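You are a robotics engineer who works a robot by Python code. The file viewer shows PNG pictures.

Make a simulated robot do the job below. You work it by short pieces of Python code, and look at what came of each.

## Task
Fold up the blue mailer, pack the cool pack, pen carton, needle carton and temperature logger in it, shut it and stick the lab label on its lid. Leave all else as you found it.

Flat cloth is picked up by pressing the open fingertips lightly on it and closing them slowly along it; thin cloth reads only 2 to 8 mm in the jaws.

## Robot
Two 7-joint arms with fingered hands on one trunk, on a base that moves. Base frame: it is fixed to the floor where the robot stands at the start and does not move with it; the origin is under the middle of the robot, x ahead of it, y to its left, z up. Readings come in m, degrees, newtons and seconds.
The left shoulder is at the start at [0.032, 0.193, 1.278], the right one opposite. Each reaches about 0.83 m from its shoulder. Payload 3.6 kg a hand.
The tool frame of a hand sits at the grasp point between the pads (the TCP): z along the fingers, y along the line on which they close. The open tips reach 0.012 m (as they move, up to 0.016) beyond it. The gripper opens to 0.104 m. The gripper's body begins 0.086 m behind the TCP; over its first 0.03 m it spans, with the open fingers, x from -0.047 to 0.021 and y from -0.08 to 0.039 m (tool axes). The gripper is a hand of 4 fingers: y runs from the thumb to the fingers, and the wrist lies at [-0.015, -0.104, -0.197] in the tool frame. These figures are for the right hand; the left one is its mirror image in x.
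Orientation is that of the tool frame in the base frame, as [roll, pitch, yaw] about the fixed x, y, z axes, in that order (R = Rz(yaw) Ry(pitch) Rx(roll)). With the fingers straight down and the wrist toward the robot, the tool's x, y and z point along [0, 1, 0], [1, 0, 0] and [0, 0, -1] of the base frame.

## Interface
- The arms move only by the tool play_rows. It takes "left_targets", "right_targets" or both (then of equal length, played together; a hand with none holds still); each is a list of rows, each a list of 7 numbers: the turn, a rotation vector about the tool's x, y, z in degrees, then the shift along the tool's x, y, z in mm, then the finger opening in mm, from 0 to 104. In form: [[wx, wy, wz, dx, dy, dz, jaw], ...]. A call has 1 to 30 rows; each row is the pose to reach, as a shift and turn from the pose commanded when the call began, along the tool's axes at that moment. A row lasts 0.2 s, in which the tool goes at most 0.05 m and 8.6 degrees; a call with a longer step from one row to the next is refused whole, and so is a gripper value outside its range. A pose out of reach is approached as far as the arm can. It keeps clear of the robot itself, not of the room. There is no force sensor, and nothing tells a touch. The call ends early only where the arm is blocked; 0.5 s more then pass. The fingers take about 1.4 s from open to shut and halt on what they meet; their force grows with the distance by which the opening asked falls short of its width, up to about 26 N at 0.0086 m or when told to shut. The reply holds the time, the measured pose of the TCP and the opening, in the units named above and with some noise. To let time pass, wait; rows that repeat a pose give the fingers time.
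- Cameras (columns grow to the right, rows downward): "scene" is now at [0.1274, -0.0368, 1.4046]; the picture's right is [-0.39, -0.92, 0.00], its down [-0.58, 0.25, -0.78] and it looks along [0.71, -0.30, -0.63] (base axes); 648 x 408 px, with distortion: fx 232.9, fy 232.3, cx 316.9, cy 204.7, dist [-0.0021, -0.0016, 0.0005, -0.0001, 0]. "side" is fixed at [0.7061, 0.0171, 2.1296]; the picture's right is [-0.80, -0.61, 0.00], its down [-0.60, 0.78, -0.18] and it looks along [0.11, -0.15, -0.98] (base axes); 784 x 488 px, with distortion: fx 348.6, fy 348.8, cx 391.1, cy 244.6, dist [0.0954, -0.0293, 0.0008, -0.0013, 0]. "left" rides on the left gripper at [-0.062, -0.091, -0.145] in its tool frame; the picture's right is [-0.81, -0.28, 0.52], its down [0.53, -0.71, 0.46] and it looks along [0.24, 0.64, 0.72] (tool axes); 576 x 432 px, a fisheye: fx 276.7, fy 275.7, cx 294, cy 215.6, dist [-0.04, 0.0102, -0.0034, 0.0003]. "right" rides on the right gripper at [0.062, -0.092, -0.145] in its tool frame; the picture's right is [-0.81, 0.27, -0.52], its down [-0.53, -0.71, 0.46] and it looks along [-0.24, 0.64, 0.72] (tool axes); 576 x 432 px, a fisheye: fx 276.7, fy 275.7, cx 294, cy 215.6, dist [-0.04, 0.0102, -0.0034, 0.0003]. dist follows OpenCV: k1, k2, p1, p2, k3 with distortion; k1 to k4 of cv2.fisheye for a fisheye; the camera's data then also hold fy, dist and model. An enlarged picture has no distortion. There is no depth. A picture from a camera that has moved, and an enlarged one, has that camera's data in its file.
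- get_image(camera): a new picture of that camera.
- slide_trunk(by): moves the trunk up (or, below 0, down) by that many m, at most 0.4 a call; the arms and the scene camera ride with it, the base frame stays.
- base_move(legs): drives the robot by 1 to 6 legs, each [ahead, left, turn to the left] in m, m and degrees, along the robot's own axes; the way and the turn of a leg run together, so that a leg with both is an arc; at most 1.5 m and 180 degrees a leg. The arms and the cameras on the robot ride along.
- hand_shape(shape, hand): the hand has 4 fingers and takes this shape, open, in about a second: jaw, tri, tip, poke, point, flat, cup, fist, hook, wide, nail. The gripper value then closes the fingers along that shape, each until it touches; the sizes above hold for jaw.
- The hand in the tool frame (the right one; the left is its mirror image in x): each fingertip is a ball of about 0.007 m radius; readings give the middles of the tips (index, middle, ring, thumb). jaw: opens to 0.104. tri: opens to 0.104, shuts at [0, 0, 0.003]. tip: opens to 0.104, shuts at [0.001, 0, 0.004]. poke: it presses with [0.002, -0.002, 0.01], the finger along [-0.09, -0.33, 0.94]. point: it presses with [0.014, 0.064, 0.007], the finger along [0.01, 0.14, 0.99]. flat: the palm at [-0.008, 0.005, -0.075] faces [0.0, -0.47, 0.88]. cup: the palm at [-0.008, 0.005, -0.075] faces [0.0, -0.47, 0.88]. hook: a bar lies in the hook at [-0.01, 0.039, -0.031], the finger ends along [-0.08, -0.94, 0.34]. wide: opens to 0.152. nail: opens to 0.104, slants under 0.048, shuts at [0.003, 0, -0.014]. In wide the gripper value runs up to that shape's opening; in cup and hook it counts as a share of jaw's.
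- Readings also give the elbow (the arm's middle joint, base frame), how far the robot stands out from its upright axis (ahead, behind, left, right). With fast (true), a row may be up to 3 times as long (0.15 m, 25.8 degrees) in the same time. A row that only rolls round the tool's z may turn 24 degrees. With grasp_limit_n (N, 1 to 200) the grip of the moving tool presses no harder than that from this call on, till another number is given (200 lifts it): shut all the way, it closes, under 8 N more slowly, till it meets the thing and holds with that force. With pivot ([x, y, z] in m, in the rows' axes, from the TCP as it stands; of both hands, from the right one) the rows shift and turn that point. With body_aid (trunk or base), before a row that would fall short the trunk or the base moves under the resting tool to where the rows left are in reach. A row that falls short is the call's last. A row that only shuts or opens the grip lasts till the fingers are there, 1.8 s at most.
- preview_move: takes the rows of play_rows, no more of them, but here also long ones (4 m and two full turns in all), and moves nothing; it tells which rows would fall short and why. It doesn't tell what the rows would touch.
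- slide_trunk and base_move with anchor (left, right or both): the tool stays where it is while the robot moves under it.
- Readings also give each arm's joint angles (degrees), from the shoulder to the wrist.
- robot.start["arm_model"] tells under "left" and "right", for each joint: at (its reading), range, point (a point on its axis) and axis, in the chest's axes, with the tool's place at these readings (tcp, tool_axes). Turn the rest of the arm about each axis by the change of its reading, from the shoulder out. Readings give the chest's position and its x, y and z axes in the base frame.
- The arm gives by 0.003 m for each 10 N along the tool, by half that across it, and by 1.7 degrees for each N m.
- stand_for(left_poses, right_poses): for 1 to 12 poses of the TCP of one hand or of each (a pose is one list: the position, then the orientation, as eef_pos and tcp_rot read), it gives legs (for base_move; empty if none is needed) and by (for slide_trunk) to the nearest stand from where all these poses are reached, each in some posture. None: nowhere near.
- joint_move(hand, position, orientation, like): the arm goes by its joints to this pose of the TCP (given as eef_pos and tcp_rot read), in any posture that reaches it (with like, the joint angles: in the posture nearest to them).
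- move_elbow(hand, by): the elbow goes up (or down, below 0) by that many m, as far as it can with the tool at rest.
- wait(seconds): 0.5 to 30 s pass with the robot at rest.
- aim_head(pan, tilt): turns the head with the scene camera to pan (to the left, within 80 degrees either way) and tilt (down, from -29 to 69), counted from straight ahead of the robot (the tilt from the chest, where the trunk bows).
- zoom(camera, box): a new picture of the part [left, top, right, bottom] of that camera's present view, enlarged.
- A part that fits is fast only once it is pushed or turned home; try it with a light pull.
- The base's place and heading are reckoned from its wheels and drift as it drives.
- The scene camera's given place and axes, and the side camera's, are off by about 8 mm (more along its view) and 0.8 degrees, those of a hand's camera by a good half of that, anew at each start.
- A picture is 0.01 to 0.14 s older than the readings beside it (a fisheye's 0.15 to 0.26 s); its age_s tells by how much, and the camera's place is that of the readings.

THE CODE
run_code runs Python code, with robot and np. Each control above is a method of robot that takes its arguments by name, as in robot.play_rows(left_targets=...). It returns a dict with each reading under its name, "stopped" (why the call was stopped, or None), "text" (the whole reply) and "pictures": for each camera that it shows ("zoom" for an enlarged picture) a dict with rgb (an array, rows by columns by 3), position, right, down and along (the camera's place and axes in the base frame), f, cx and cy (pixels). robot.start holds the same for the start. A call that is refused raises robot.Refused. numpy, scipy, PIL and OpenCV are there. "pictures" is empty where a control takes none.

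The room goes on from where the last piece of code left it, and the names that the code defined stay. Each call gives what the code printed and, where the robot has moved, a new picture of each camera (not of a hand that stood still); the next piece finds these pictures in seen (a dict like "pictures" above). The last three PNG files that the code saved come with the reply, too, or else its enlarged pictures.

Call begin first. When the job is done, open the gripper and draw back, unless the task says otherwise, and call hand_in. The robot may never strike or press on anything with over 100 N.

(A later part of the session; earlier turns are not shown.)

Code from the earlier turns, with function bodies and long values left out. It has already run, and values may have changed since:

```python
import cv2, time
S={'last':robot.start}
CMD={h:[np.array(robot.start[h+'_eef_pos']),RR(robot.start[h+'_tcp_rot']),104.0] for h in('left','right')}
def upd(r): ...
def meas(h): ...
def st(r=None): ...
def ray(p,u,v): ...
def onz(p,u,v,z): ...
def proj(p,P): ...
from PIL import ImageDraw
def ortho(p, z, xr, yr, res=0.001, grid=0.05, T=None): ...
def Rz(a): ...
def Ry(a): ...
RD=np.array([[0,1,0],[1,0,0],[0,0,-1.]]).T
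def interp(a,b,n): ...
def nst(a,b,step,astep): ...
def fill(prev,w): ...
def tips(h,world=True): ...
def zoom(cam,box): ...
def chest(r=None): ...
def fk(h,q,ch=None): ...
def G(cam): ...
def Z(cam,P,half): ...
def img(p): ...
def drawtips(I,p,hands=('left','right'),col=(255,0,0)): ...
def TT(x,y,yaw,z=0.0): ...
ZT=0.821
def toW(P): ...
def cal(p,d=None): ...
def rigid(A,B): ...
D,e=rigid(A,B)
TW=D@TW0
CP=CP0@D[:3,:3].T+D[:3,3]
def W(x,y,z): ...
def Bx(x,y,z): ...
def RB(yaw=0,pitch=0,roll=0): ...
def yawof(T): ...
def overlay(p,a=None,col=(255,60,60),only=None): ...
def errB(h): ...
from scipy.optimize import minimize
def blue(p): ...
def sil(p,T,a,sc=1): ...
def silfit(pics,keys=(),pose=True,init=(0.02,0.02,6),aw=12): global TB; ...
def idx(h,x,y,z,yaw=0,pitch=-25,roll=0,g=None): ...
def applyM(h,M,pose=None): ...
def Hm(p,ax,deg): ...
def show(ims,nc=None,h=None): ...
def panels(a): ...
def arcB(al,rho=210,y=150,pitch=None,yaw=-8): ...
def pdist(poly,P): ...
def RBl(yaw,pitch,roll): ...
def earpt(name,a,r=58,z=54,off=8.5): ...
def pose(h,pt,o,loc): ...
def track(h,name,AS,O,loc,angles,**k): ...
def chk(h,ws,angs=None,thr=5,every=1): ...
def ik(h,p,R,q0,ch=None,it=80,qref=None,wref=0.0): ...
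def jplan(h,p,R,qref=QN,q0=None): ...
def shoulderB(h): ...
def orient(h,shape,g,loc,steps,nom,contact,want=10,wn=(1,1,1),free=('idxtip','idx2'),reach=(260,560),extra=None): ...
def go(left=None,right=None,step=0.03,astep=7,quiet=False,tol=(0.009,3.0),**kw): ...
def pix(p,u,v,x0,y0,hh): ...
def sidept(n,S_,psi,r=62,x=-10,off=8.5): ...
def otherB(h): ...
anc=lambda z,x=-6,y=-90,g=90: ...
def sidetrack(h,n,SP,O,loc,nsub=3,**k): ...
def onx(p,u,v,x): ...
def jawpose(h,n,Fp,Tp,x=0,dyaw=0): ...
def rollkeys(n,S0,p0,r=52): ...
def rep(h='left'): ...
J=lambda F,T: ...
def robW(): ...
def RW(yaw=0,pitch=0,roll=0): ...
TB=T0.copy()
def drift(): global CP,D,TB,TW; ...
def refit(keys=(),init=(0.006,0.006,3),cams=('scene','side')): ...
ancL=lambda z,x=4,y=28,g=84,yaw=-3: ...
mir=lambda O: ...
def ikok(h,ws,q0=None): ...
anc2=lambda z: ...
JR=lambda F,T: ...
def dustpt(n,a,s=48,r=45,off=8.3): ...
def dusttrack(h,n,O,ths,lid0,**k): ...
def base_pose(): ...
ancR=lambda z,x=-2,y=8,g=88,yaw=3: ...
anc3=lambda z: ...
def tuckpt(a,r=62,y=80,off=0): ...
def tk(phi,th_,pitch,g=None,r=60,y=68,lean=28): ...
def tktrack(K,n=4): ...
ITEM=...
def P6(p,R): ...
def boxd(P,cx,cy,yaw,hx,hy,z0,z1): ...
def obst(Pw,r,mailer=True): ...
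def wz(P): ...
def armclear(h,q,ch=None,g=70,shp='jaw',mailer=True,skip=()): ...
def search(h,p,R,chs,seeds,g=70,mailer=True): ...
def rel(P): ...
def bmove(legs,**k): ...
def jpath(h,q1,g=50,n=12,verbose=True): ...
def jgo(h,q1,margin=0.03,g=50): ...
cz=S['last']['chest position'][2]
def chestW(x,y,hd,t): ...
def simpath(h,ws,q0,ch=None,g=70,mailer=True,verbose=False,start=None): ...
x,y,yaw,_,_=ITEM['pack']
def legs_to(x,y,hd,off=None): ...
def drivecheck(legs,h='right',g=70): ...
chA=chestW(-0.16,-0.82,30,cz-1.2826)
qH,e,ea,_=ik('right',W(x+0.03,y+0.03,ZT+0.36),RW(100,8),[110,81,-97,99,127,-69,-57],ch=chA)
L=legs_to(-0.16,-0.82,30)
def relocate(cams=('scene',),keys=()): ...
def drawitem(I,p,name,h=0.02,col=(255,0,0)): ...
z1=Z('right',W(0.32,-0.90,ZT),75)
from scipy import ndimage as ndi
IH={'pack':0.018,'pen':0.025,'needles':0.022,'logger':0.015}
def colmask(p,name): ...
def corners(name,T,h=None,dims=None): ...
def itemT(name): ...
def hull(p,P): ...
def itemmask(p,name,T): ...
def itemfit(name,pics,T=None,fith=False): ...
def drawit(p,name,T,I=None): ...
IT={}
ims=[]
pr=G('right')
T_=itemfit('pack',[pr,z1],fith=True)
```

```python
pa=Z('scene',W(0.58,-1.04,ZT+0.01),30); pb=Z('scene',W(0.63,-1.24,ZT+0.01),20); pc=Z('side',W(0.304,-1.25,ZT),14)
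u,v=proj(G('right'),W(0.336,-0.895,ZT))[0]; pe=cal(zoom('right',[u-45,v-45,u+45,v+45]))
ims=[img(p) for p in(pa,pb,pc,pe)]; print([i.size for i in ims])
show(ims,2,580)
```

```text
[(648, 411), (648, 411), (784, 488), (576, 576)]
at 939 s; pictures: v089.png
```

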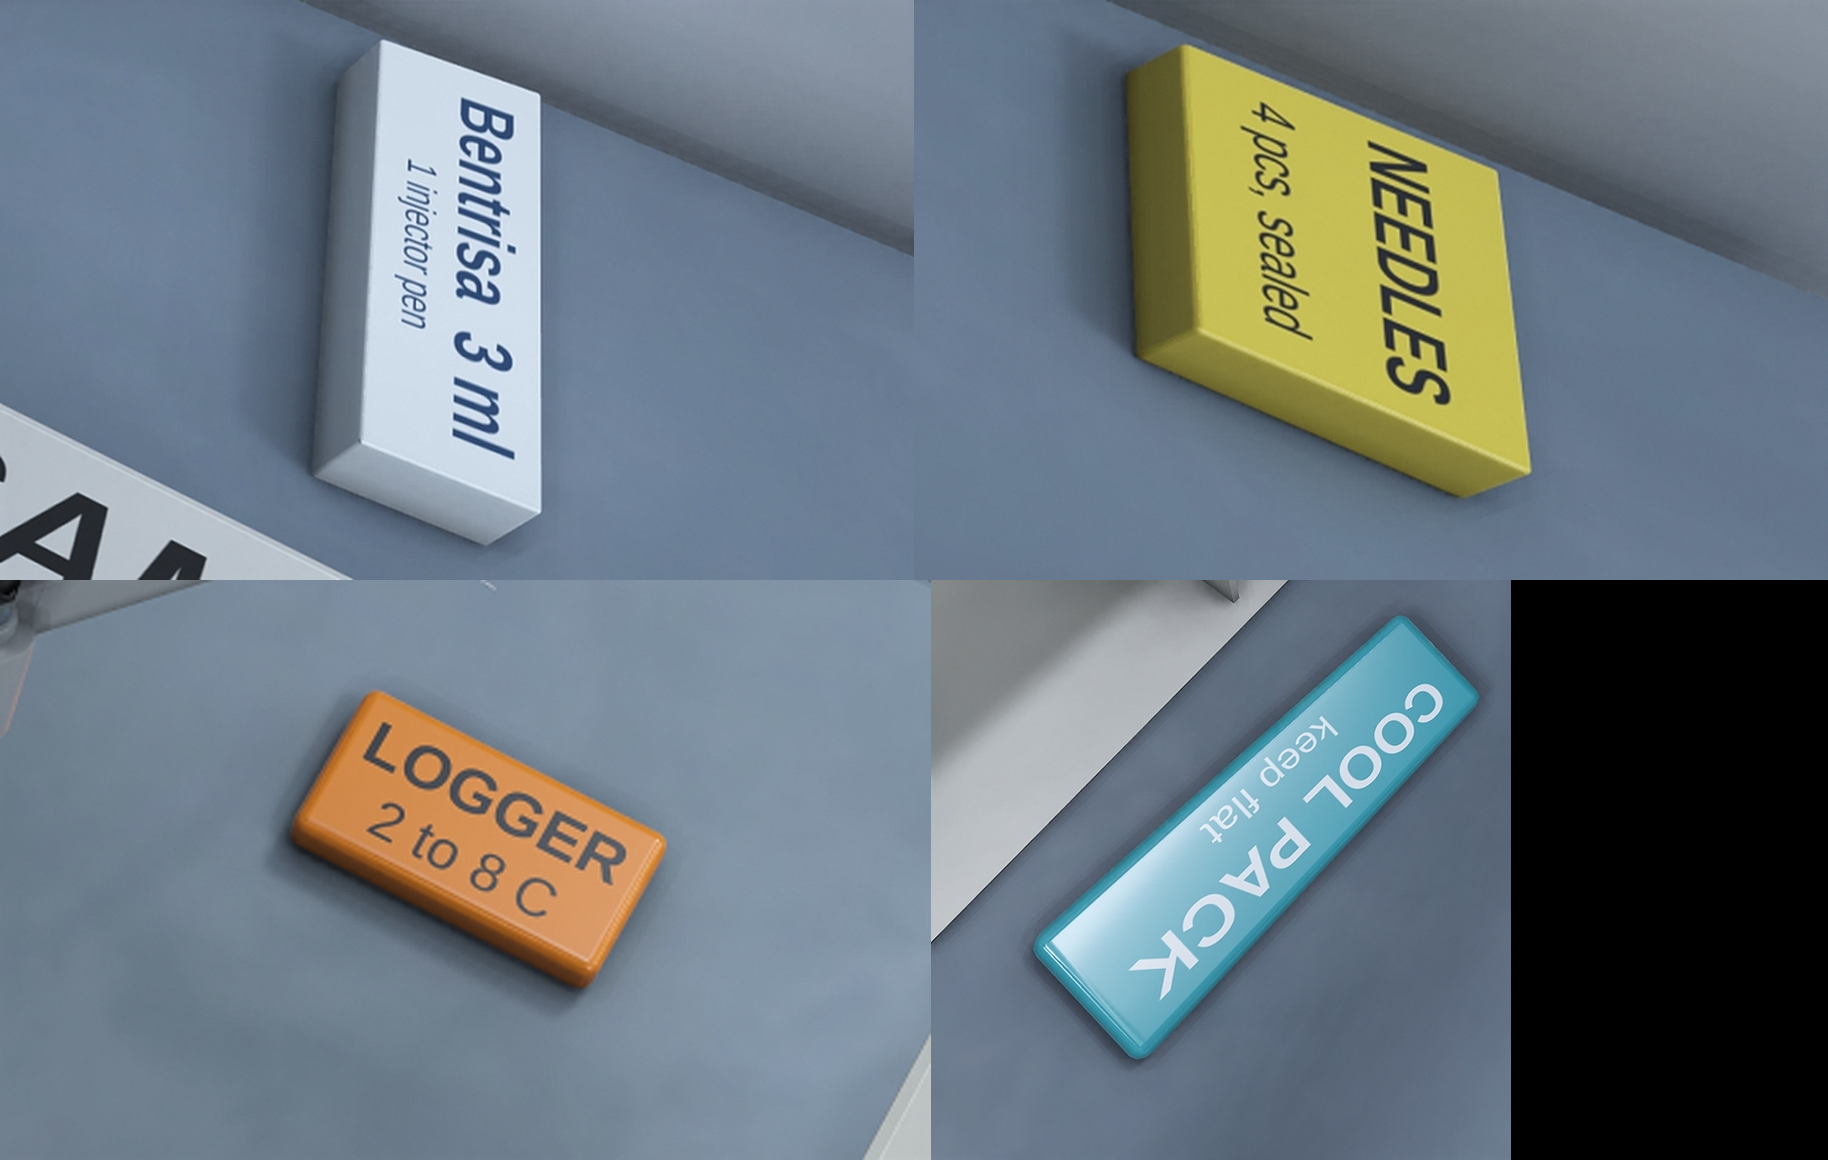

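```python
def meas_item(p,x0,y0,top,bot_pairs):
    s=p['rgb'].shape[0]/580; f=lambda uv:((uv[0]-x0)*s,(uv[1]-y0)*s); hs=[]
    for t,b in bot_pairs:
        B_=onz(p,*f(b),ZT); o,d=ray(p,*f(t)); k=((B_-o)[:2]@d[:2])/(d[:2]@d[:2]); hs.append((o+k*d)[2]-ZT)
    h=np.mean(hs); P=toW(np.array([onz(p,*f(t),ZT+h) for t in top]))[:,:2]
    e=[np.linalg.norm(P[i]-P[(i+1)%4])*1000 for i in range(4)]; d=(P[0]+P[1]-P[2]-P[3])
    print('h',np.round(hs,4),'centre',P.mean(0).round(4),'edges',np.round(e,1),'dir %.1f'%np.degrees(np.arctan2(d[1],d[0]))); return P,h
Pp,hp=meas_item(pa,0,0,[(381,39),(541,94),(541,512),(360,441)],[((360,441),(311,475)),((541,512),(486,547)),((381,39),(338,75))])
Pn,hn=meas_item(pb,914,0,[(1182,43),(1498,170),(1532,472),(1198,329)],[((1198,329),(1137,357)),((1532,472),(1464,499)),((1182,43),(1126,74))])
Pl,hl=meas_item(pc,0,580,[(371,686),(295,822),(594,972),(670,835)],[((295,822),(288,840)),((594,972),(583,993))])
IH.update(pen=hp,needles=hn,logger=hl)
for hh_ in (0.012,0.016,0.02):
    s=576/580; P=toW(np.array([onz(pe,(u-931)*s,(v-580)*s,ZT+hh_) for u,v in[(1401,613),(1481,694),(1143,1050),(1038,935)]]))[:,:2]; print(hh_,P.mean(0).round(4),[round(np.linalg.norm(P[i]-P[(i+1)%4])*1000,1) for i in range(4)])
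```

```text
h [0.0211 0.0216 0.02  ] centre [ 0.5803 -1.0333] edges [ 45.  164.1  44.7 164.1] dir 7.3
h [0.0123 0.0123 0.0122] centre [ 0.6368 -1.2351] edges [49.9 74.2 49.5 73.9] dir 2.1
h [0.0075 0.0092] centre [ 0.3039 -1.2531] edges [34.8 68.6 34.8 68.8] dir -0.6
0.012 [ 0.3365 -0.8938] [np.float64(54.5), np.float64(156.0), np.float64(54.3), np.float64(154.7)]
0.016 [ 0.3364 -0.8946] [np.float64(54.0), np.float64(154.7), np.float64(53.8), np.float64(153.4)]
0.02 [ 0.3362 -0.8954] [np.float64(53.6), np.float64(153.5), np.float64(53.4), np.float64(152.2)]
at 939 s; pictures: none, as the robot has not moved
```

```python
import inspect
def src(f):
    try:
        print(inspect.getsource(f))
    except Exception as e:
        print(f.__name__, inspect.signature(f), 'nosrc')
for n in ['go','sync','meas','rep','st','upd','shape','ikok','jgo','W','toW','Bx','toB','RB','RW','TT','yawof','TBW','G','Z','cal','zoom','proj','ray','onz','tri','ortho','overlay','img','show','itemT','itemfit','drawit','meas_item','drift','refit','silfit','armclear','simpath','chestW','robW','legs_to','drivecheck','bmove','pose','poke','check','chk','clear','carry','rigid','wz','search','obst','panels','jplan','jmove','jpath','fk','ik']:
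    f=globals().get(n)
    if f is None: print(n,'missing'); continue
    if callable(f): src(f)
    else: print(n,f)
print(ITEM, IH)
print(TW, TB, D, CP)
```

```text
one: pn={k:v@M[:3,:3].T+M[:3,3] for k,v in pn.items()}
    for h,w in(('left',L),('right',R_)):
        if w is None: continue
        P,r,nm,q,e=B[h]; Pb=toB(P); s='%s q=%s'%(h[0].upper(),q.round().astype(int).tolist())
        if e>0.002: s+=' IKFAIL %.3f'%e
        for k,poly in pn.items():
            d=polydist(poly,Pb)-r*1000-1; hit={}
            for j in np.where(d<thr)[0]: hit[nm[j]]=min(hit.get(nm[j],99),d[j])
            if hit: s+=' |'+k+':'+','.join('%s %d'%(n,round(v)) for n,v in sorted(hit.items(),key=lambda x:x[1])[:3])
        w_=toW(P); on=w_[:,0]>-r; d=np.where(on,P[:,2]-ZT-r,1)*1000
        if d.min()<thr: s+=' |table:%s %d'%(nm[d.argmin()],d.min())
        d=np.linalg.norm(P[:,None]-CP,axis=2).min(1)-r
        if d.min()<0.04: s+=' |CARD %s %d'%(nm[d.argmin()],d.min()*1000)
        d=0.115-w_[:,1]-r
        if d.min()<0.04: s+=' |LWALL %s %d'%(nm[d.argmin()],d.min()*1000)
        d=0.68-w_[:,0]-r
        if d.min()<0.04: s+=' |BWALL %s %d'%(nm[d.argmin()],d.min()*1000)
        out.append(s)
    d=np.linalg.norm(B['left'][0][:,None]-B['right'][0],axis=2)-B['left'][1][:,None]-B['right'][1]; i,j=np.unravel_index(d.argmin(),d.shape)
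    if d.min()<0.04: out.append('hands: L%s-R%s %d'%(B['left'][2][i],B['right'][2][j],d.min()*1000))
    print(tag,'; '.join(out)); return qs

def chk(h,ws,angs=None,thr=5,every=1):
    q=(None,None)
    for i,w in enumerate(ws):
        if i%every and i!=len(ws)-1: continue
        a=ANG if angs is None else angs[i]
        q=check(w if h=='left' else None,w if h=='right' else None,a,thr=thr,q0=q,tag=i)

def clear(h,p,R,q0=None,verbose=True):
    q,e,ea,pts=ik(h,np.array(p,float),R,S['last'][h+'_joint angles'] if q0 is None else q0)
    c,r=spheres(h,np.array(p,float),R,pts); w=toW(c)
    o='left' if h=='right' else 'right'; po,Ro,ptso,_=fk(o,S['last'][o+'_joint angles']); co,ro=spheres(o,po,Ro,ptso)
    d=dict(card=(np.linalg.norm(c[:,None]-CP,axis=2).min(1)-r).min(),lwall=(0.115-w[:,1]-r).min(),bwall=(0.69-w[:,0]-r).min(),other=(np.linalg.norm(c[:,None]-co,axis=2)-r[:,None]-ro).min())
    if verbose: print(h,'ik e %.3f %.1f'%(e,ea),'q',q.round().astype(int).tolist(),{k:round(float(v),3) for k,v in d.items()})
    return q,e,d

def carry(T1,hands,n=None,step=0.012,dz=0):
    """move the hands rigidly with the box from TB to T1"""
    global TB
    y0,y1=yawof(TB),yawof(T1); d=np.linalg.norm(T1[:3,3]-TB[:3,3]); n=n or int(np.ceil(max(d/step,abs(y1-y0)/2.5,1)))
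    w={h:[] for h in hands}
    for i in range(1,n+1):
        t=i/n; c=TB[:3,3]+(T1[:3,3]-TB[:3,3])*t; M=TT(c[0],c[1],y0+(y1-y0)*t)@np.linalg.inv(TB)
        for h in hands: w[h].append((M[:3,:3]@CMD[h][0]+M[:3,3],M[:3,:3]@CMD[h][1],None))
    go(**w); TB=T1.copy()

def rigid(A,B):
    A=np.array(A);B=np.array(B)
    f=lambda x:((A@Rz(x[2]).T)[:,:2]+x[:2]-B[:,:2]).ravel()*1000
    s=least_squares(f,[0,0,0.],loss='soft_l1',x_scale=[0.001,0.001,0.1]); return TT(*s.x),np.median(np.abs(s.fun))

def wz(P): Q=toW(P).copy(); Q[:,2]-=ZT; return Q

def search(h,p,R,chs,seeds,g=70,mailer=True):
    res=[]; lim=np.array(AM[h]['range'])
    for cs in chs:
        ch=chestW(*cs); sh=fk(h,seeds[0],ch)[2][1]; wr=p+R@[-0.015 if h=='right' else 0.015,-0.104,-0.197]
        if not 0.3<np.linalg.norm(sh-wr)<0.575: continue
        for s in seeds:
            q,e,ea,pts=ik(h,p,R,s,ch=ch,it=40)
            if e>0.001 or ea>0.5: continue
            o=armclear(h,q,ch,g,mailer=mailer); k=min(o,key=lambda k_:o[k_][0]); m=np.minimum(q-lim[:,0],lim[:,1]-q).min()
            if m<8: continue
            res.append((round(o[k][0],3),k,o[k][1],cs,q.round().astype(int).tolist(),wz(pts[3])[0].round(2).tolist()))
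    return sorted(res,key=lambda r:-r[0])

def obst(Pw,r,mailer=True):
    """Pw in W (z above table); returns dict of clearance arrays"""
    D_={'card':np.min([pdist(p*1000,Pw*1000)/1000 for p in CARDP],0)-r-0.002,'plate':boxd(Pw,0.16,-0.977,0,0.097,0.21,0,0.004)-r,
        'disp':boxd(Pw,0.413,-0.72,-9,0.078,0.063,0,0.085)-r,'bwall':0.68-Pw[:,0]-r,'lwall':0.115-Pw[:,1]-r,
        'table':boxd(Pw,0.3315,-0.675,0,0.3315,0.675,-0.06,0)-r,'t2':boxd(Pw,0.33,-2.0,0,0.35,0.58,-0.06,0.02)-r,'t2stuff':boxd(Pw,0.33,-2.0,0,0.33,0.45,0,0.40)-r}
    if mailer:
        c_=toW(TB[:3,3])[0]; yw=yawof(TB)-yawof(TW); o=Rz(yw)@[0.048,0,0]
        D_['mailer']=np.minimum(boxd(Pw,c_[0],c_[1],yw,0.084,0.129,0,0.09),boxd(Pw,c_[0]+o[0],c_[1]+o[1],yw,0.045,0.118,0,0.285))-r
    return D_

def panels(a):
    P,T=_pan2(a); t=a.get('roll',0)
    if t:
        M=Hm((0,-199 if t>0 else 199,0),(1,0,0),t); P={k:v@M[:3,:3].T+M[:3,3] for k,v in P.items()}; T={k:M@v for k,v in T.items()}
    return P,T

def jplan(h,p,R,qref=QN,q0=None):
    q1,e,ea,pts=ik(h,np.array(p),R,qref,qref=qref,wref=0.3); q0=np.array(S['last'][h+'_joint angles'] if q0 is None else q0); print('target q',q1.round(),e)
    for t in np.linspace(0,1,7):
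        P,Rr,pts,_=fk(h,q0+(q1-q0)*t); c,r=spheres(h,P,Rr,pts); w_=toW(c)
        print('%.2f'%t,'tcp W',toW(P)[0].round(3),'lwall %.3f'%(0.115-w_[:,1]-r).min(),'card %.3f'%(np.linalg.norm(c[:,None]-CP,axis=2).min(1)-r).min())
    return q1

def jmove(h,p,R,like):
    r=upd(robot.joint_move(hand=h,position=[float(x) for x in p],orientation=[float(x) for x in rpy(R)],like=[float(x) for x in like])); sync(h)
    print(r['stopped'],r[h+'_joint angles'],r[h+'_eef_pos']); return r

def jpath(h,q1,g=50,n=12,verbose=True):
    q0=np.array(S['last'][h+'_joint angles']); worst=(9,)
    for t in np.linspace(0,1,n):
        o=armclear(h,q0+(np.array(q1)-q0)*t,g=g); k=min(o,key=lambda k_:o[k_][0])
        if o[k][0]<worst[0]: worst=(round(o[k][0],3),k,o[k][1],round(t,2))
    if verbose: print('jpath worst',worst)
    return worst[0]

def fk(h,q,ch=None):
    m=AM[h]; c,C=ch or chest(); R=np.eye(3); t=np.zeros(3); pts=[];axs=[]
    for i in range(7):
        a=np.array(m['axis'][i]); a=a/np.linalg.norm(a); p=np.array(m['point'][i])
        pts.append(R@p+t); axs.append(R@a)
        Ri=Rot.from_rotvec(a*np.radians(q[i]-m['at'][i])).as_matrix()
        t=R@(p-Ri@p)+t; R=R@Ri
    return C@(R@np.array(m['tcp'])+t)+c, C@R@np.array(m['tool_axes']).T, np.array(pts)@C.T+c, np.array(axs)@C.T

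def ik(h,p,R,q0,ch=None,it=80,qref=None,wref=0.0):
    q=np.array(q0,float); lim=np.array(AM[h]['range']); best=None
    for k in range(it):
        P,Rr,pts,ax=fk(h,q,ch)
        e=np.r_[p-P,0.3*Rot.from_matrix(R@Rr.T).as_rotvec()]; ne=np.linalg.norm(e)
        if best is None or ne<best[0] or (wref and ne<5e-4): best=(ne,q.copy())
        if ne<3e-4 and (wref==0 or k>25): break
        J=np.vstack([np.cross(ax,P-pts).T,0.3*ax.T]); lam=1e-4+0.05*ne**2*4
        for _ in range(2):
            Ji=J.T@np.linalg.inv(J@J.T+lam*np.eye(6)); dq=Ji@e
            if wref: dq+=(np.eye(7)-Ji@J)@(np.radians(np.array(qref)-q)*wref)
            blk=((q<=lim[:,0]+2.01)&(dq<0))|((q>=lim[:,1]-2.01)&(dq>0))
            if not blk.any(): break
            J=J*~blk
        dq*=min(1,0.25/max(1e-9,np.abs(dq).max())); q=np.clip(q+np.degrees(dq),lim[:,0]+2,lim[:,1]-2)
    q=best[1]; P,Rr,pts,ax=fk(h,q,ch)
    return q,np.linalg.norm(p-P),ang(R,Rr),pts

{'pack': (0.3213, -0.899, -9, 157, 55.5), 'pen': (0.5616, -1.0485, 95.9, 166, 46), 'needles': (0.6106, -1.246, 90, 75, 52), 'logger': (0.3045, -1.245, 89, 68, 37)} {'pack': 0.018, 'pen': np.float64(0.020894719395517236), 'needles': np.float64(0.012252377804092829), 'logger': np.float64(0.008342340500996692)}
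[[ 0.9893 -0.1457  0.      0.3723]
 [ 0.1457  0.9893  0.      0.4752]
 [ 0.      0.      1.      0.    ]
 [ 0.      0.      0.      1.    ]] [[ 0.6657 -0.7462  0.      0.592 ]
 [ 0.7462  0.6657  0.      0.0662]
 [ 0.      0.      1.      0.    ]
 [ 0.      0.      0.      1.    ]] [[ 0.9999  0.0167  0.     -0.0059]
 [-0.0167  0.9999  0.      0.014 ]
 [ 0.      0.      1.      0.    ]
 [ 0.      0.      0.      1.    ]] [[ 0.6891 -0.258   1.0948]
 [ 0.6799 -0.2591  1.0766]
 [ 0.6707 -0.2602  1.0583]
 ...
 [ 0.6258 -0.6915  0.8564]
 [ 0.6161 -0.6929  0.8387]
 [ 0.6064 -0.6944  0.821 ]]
at 939 s; pictures: none, as the robot has not moved
```

```python
A=[toW(TB[:3,3])[0],[0.321,-0.900,0],[0.562,-1.048,0],[0.612,-1.252,0]]
Bp=[TB[:3,3],W(0.3364,-0.8946,0),W(0.5803,-1.0333,0),W(0.6368,-1.2351,0)]
T1,res=rigid(A,Bp); print(T1,res,yawof(T1)-yawof(TW))
def setTW(T1):
    global TW,D,CP
    M=T1@np.linalg.inv(TW); TW=T1; D=M@D; CP=CP@M[:3,:3].T+M[:3,3]
setTW(T1)
for b in Bp: print(toW(b)[0].round(4))
ITEM['pack']=(0.321,-0.900,-9.5,155,54); ITEM['pen']=(0.562,-1.048,95.9,164,45); ITEM['needles']=(0.612,-1.252,90.5,74,50); ITEM['logger']=(0.304,-1.253,89.4,69,35)
pr=G('right'); ps=G('scene'); pd_=G('side')
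ims=[]
for p in(pr,ps,pd_):
    I=img(p)
    for n in ITEM: drawit(p,n,itemT(n),I)
    ims.append(I)
show(ims[:2],2,600); show([ims[2]],1,900); print(robW())
```

```text
[[ 0.9841 -0.1775  0.      0.3586]
 [ 0.1775  0.9841  0.      0.4686]
 [ 0.      0.      1.      0.    ]
 [ 0.      0.      0.      1.    ]] 0.7361525011560788 1.8499614571966134
[ 0.1583 -0.4375  0.    ]
[ 0.322  -0.9009  0.    ]
[ 0.5613 -1.0474  0.    ]
[ 0.6113 -1.2509  0.    ]
(array([-0.157, -0.823,  1.308]), np.float64(29.9), [[0.76, 0.64, -0.16], [-0.64, 0.76, 0.0], [0.12, 0.1, 0.99]])
at 939 s; pictures: v090.png, v091.png
```

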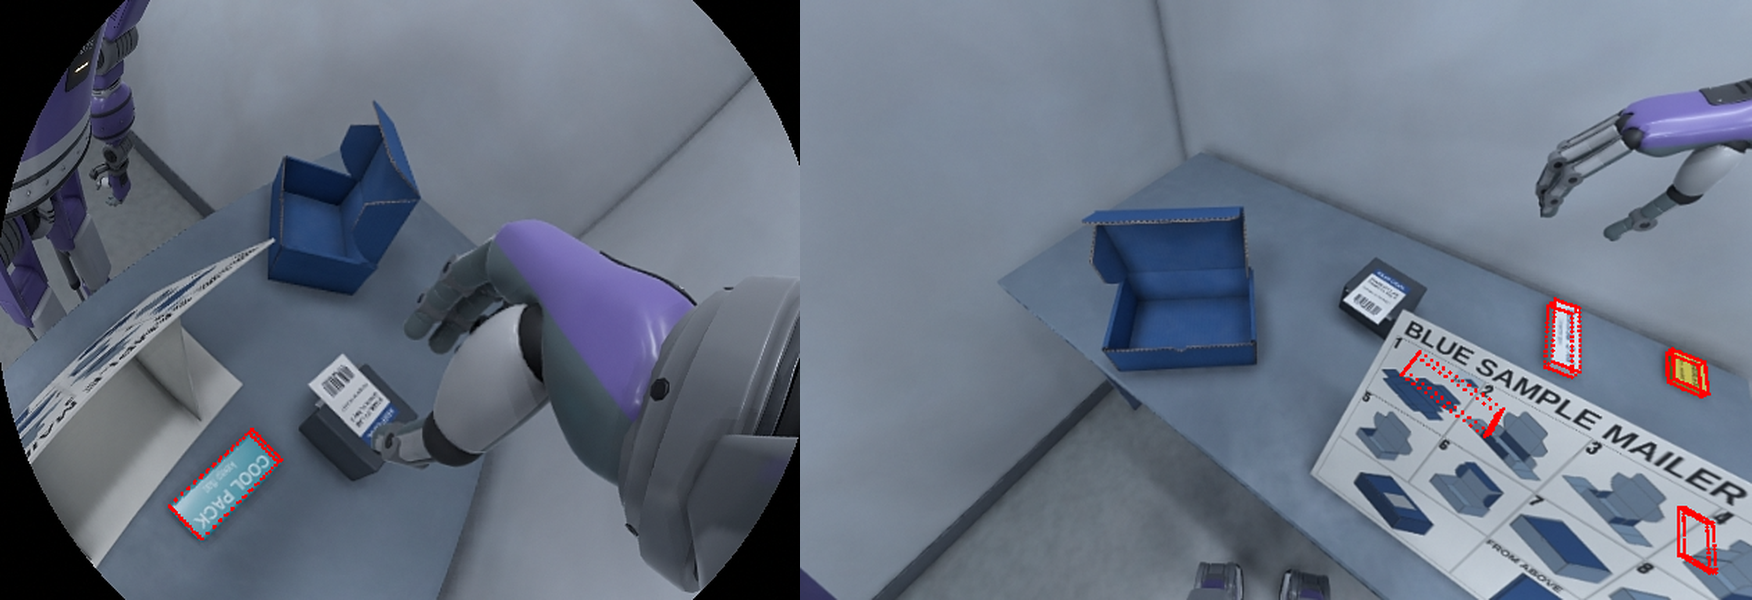

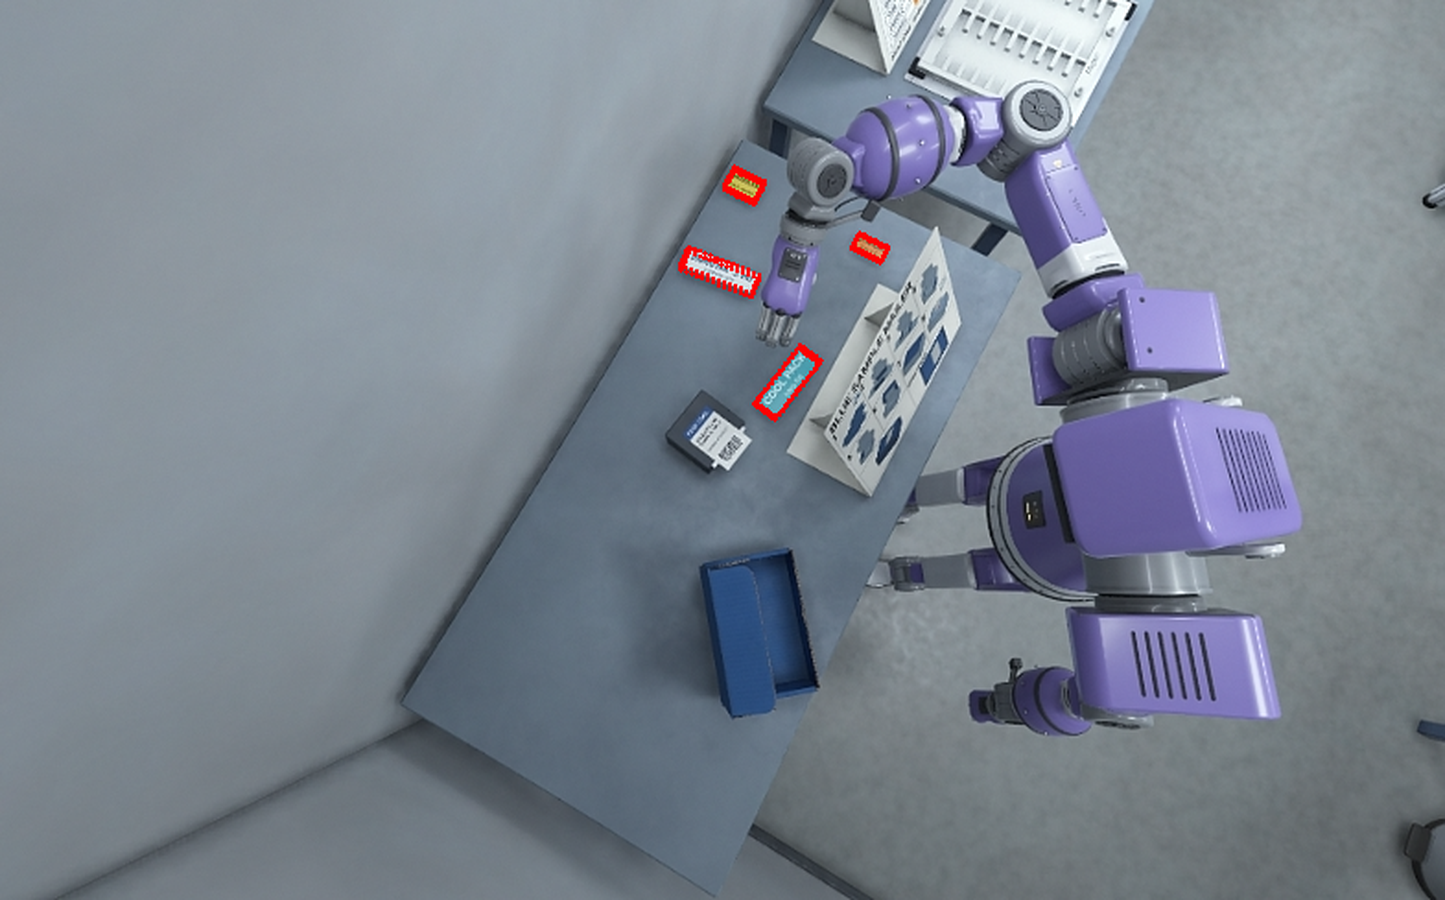

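```python
x,y=0.322,-0.901
qR=S['last']['right_joint angles']; print(qR, toW(meas('right')[0]))
wsP=[(W(x+0.03,y+0.03,ZT+0.33),RW(100,5)),(W(x+0.03,y+0.01,ZT+0.18),RW(140)),(W(x+0.005,y,ZT+0.07),RW(170.5)),(W(x,y,ZT+0.013),RW(170.5))]
r=simpath('right',wsP,qR,g=70,verbose=True,start=tuple(CMD['right'])); print(r)
print('box yaw in W',yawof(TB)-yawof(TW))
# way into the box
wsIn=[wsP[3],wsP[2],wsP[1],wsP[0],(Bx(-60,-250,330),RB(30,10)),(Bx(-70,0,200),RB(0,20)),(Bx(-40,0,125),RB(0,20)),(Bx(10,0,60),RB(0,10)),(Bx(10,0,16),RB(0,10))]
r2=simpath('right',wsIn,r[2][-1],g=54,verbose=True,mailer=False); print(r2)
```

```text
[111.6, 78.8, -94.6, 98.0, 129.2, -69.2, -55.0] [[ 0.3544 -0.8721  1.1798]]
0 [110, 78, -96, 99, 126, -67, -55] elb [ 0.18 -1.19  0.5 ] {}
1 [94, 63, -102, 80, 129, -78, -103] elb [ 0.23 -1.13  0.46] {}
2 [83, 51, -106, 68, 122, -82, -132] elb [ 0.25 -1.07  0.41] {'card': (0.054, 'mid2')}
3 [76, 45, -107, 59, 123, -78, -138] elb [ 0.24 -1.05  0.38] {'card': (0.032, 'ring2'), 'plate': (0.061, 'ring0'), 'table': (0.061, 'ring0')}
((0.032, 'card', 'ring2', 3), 33, [[110, 78, -96, 99, 126, -67, -55], [94, 63, -102, 80, 129, -78, -103], [83, 51, -106, 68, 122, -82, -132], [76, 45, -107, 59, 123, -78, -138]])
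box yaw in W 38.039603007743125
0 [76, 45, -107, 59, 123, -78, -138] elb [ 0.24 -1.05  0.38] {'card': (0.037, 'ring2'), 'plate': (0.062, 'ring0'), 'table': (0.061, 'ring0')}
1 [83, 51, -107, 68, 122, -82, -133] elb [ 0.25 -1.07  0.42] {'card': (0.059, 'mid2')}
2 [94, 63, -103, 80, 129, -78, -103] elb [ 0.23 -1.13  0.46] {}
3 [111, 78, -98, 99, 126, -67, -55] elb [ 0.18 -1.19  0.5 ] {}
4 [115, 56, -104, 126, 65, -46, 45] elb [ 0.24 -1.09  0.53] {}
5 [87, -4, -106, 106, 20, -96, 108] elb [ 0.19 -0.78  0.41] {'card': (0.078, 'upper')}
6 [81, -6, -113, 93, 13, -86, 110] elb [ 0.18 -0.79  0.38] {'card': (0.046, 'upper')}
7 [77, -9, -112, 69, 22, -66, 100] elb [ 0.16 -0.77  0.36] {'card': (0.036, 'upper')}
8 [71, -12, -114, 60, 19, -60, 102] elb [ 0.14 -0.77  0.33] {'card': (0.031, 'upper'), 'table': (0.07, 'ring0')}
((0.031, 'card', 'upper', 8), 11, [[76, 45, -107, 59, 123, -78, -138], [83, 51, -107, 68, 122, -82, -133], [94, 63, -103, 80, 129, -78, -103], [111, 78, -98, 99, 126, -67, -55], [115, 56, -104, 126, 65, -46, 45], [87, -4, -106, 106, 20, -96, 108], [81, -6, -113, 93, 13, -86, 110], [77, -9, -112, 69, 22, -66, 100], [71, -12, -114, 60, 19, -60, 102]])
at 939 s; pictures: none, as the robot has not moved
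```

```python
def realclear(h='right',g=70,mailer=True):
    q=S['last'][h+'_joint angles']; o=armclear(h,q,None,g,mailer=mailer)
    print('q',np.round(q).astype(int).tolist(),'elbow',wz(np.array([fk(h,q)[2][3]]))[0].round(3),{k:(round(v[0],3),v[1]) for k,v in o.items() if v[0]<0.09}); return min(v[0] for v in o.values())
def gosafe(h,ws,margin=0.025,seg=3,g=70,mailer=True,step=0.025,astep=7,**kw):
    for w in ws:
        cur=tuple(CMD[h]); nx=fill(cur,w); seq=interp(cur,nx,max(1,nst(cur,nx,step,astep)))
        for i in range(0,len(seq),seg):
            go(**{h:[tuple(s) for s in seq[i:i+seg]]},quiet=True,step=step*1.05,astep=astep*1.05,**kw)
            o=armclear(h,S['last'][h+'_joint angles'],None,g,mailer=mailer); k=min(o,key=lambda k_:o[k_][0])
            if o[k][0]<margin: realclear(h,g,mailer); raise RuntimeError('too close')
        realclear(h,g,mailer)
gosafe('right',[(wsP[0][0],wsP[0][1],76),(wsP[1][0],wsP[1][1],76),(W(x+0.012,y,ZT+0.10),RW(170.5),76)])
pr=G('right'); T=itemfit('pack',[pr])
show([drawtips(drawit(pr,'pack',T),pr,('right',))],1,800)
```

```text
q [109, 79, -96, 100, 126, -67, -55] elbow [ 0.183 -1.195  0.496] {}
q [92, 63, -100, 80, 128, -79, -102] elbow [ 0.231 -1.128  0.46 ] {}
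q [85, 53, -104, 71, 121, -86, -130] elbow [ 0.248 -1.079  0.426] {'card': (0.068, 'mid2')}
pack W [ 0.3215 -0.9042] yaw -6.3 h 0.0180 res 282
at 945 s; pictures: scene, right, side, v092.png
```

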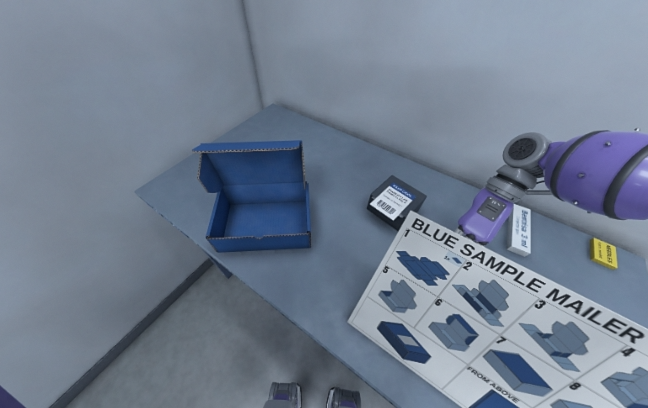

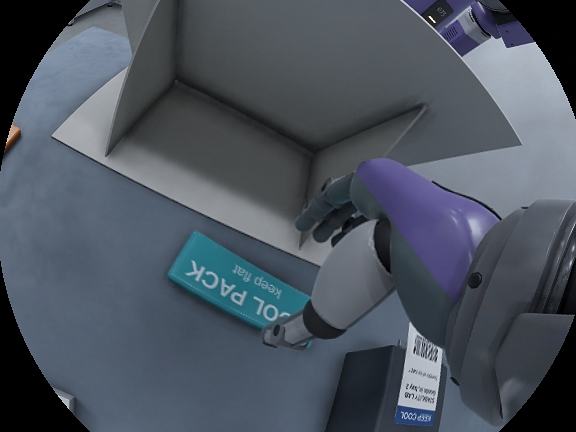

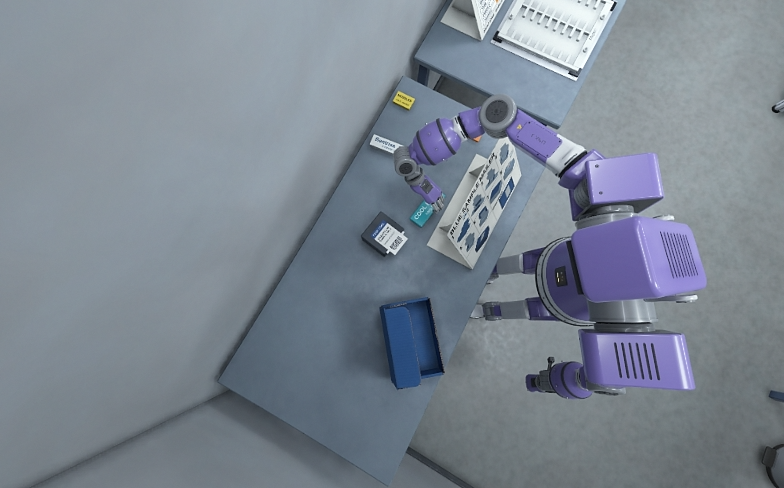

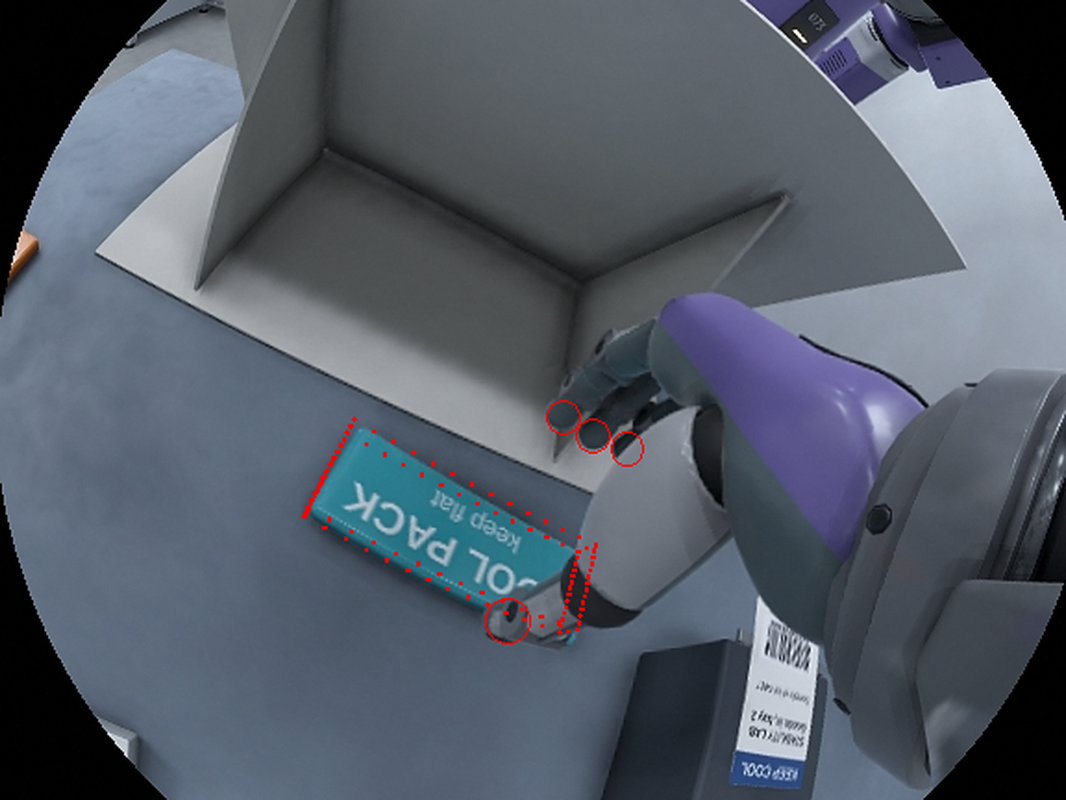

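```python
Tp=TW@TT(0.322,-0.901,-9.3)
pz=Z('right',W(0.322,-0.901,ZT+0.01),110)
I=ortho(pz,ZT+0.018,(-0.06,0.06),(-0.11,0.11),res=0.00025,grid=0.01,T=Tp)
show([I,drawit(pz,'pack',Tp)],2,560)
```

```text
at 945 s; pictures: v093.png
```

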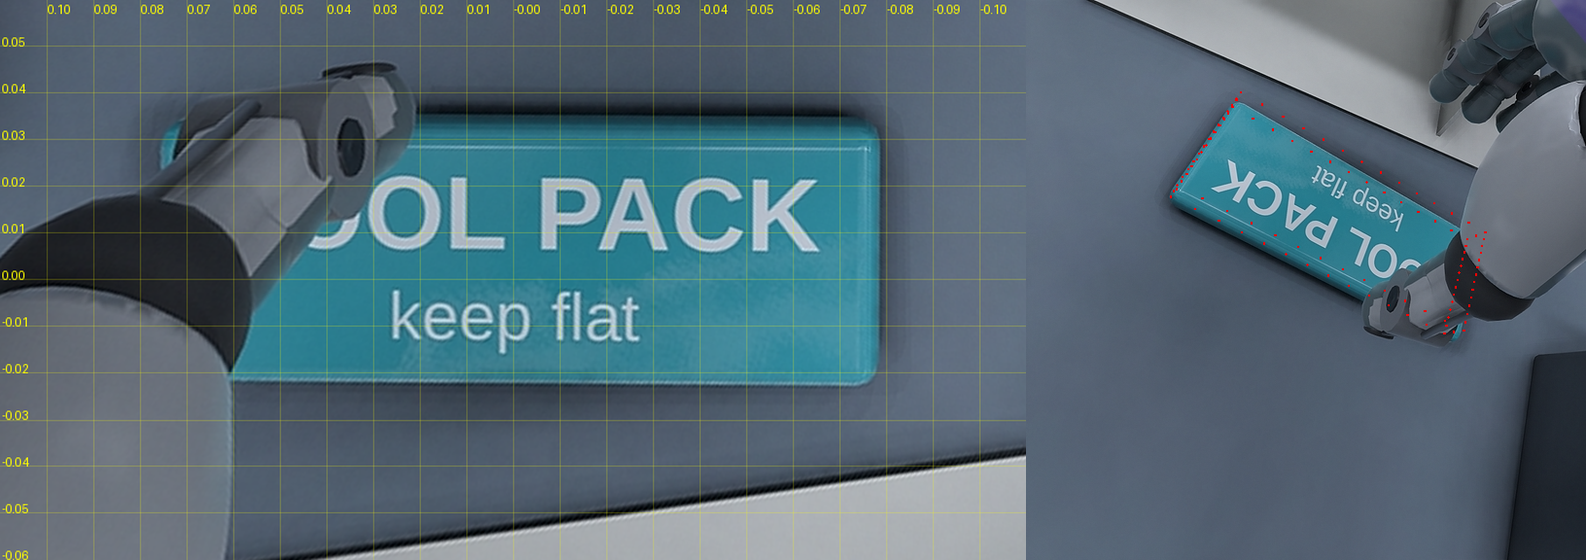

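```python
Tp=Tp@TT(0.003,-0.001,-0.4)
def Ri(T,yaw=0,lean=0): return T[:3,:3]@Rz(yaw)@Ry(-lean)@RD
def Pi(T,x,y,z): return T[:3,:3]@np.array([x,y,0.])*0.001+T[:3,3]+[0,0,ZT+z*0.001]
Rg=Ri(Tp,180)
gosafe('right',[(Pi(Tp,2,-3,55),Rg,76),(Pi(Tp,0,-3,13.5),Rg,76)],margin=0.02,step=0.015)
print(errB('right'),(tips('right')-[0,0,ZT])[:,2].round(4))
pz=Z('right',Pi(Tp,0,0,10),130); show([drawtips(drawit(pz,'pack',Tp),pz,('right',))],1,700)
```

```text
q [81, 51, -106, 68, 121, -81, -133] elbow [ 0.247 -1.071  0.407] {'card': (0.05, 'ring2')}
q [75, 46, -105, 60, 121, -79, -138] elbow [ 0.244 -1.052  0.381] {'card': (0.036, 'ring2'), 'plate': (0.064, 'ring0'), 'table': (0.063, 'ring0')}
[-2.3  0.4  1.4] [0.011  0.0112 0.0155 0.0114]
at 948 s; pictures: scene, right, side, v094.png
```

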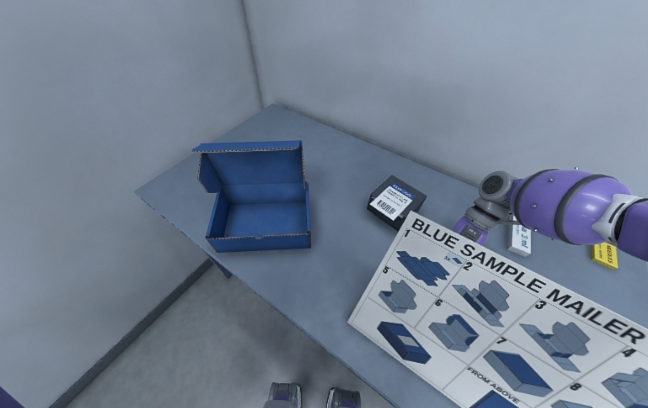

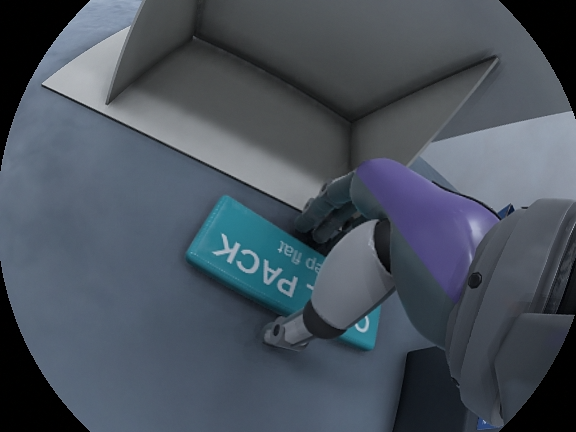

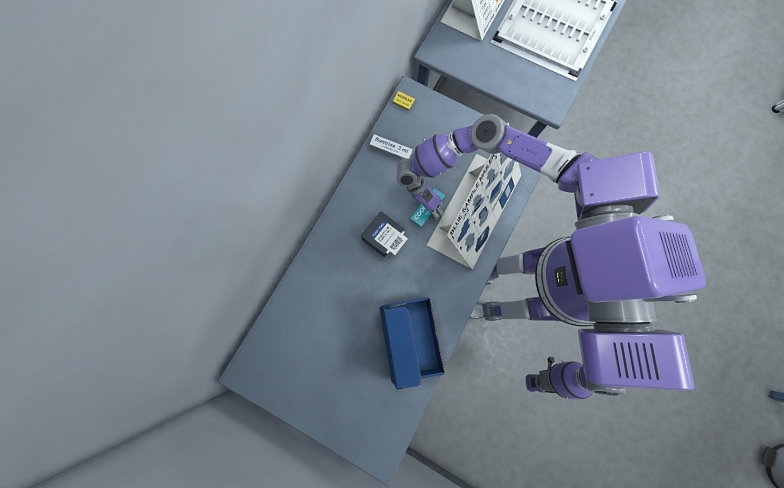

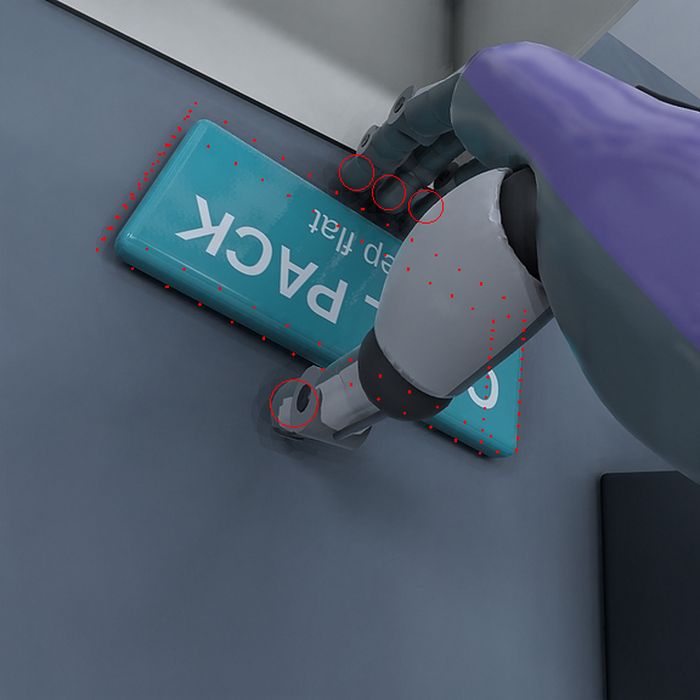

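```python
go(right=[(Pi(Tp,0,-3,11),Rg,76)],step=0.01)
print((tips('right')-[0,0,ZT])[:,2].round(4))
go(right=[(None,None,62)]); go(right=[(None,None,0)],grasp_limit_n=15)
print(S['last']['right_finger_gap'],(tips('right')-[0,0,ZT])[:,2].round(4))
go(right=[(Pi(Tp,2,-3,41),Rg,None)],step=0.008)
print(S['last']['right_finger_gap']); realclear(g=52)
pz=Z('right',meas('right')[0],130); show([drawtips(img(pz),pz,('right',))],1,700)
```

```text
right err [-1.3  0.8  0.5] 0.2 deg gap 0.0759 q [75, 46, -105, 59, 121, -79, -138]
[0.0075 0.0078 0.012  0.0081]
right err [-1.3  0.6  0.5] 0.3 deg gap 0.0607 q [75, 46, -105, 59, 121, -79, -138]
right err [-1.3  0.4  0.5] 0.3 deg gap 0.0522 q [75, 46, -105, 59, 121, -79, -138]
0.0522 [0.0078 0.0079 0.011  0.0087]
right err [-1.4  0.4  1.4] 0.3 deg gap 0.0513 q [79, 49, -106, 65, 122, -80, -135]
0.0513
q [79, 49, -106, 65, 122, -80, -135] elbow [ 0.247 -1.064  0.399] {'card': (0.052, 'ring2'), 'table': (0.09, 'ring0')}
at 951 s; pictures: scene, right, side, v095.png
```

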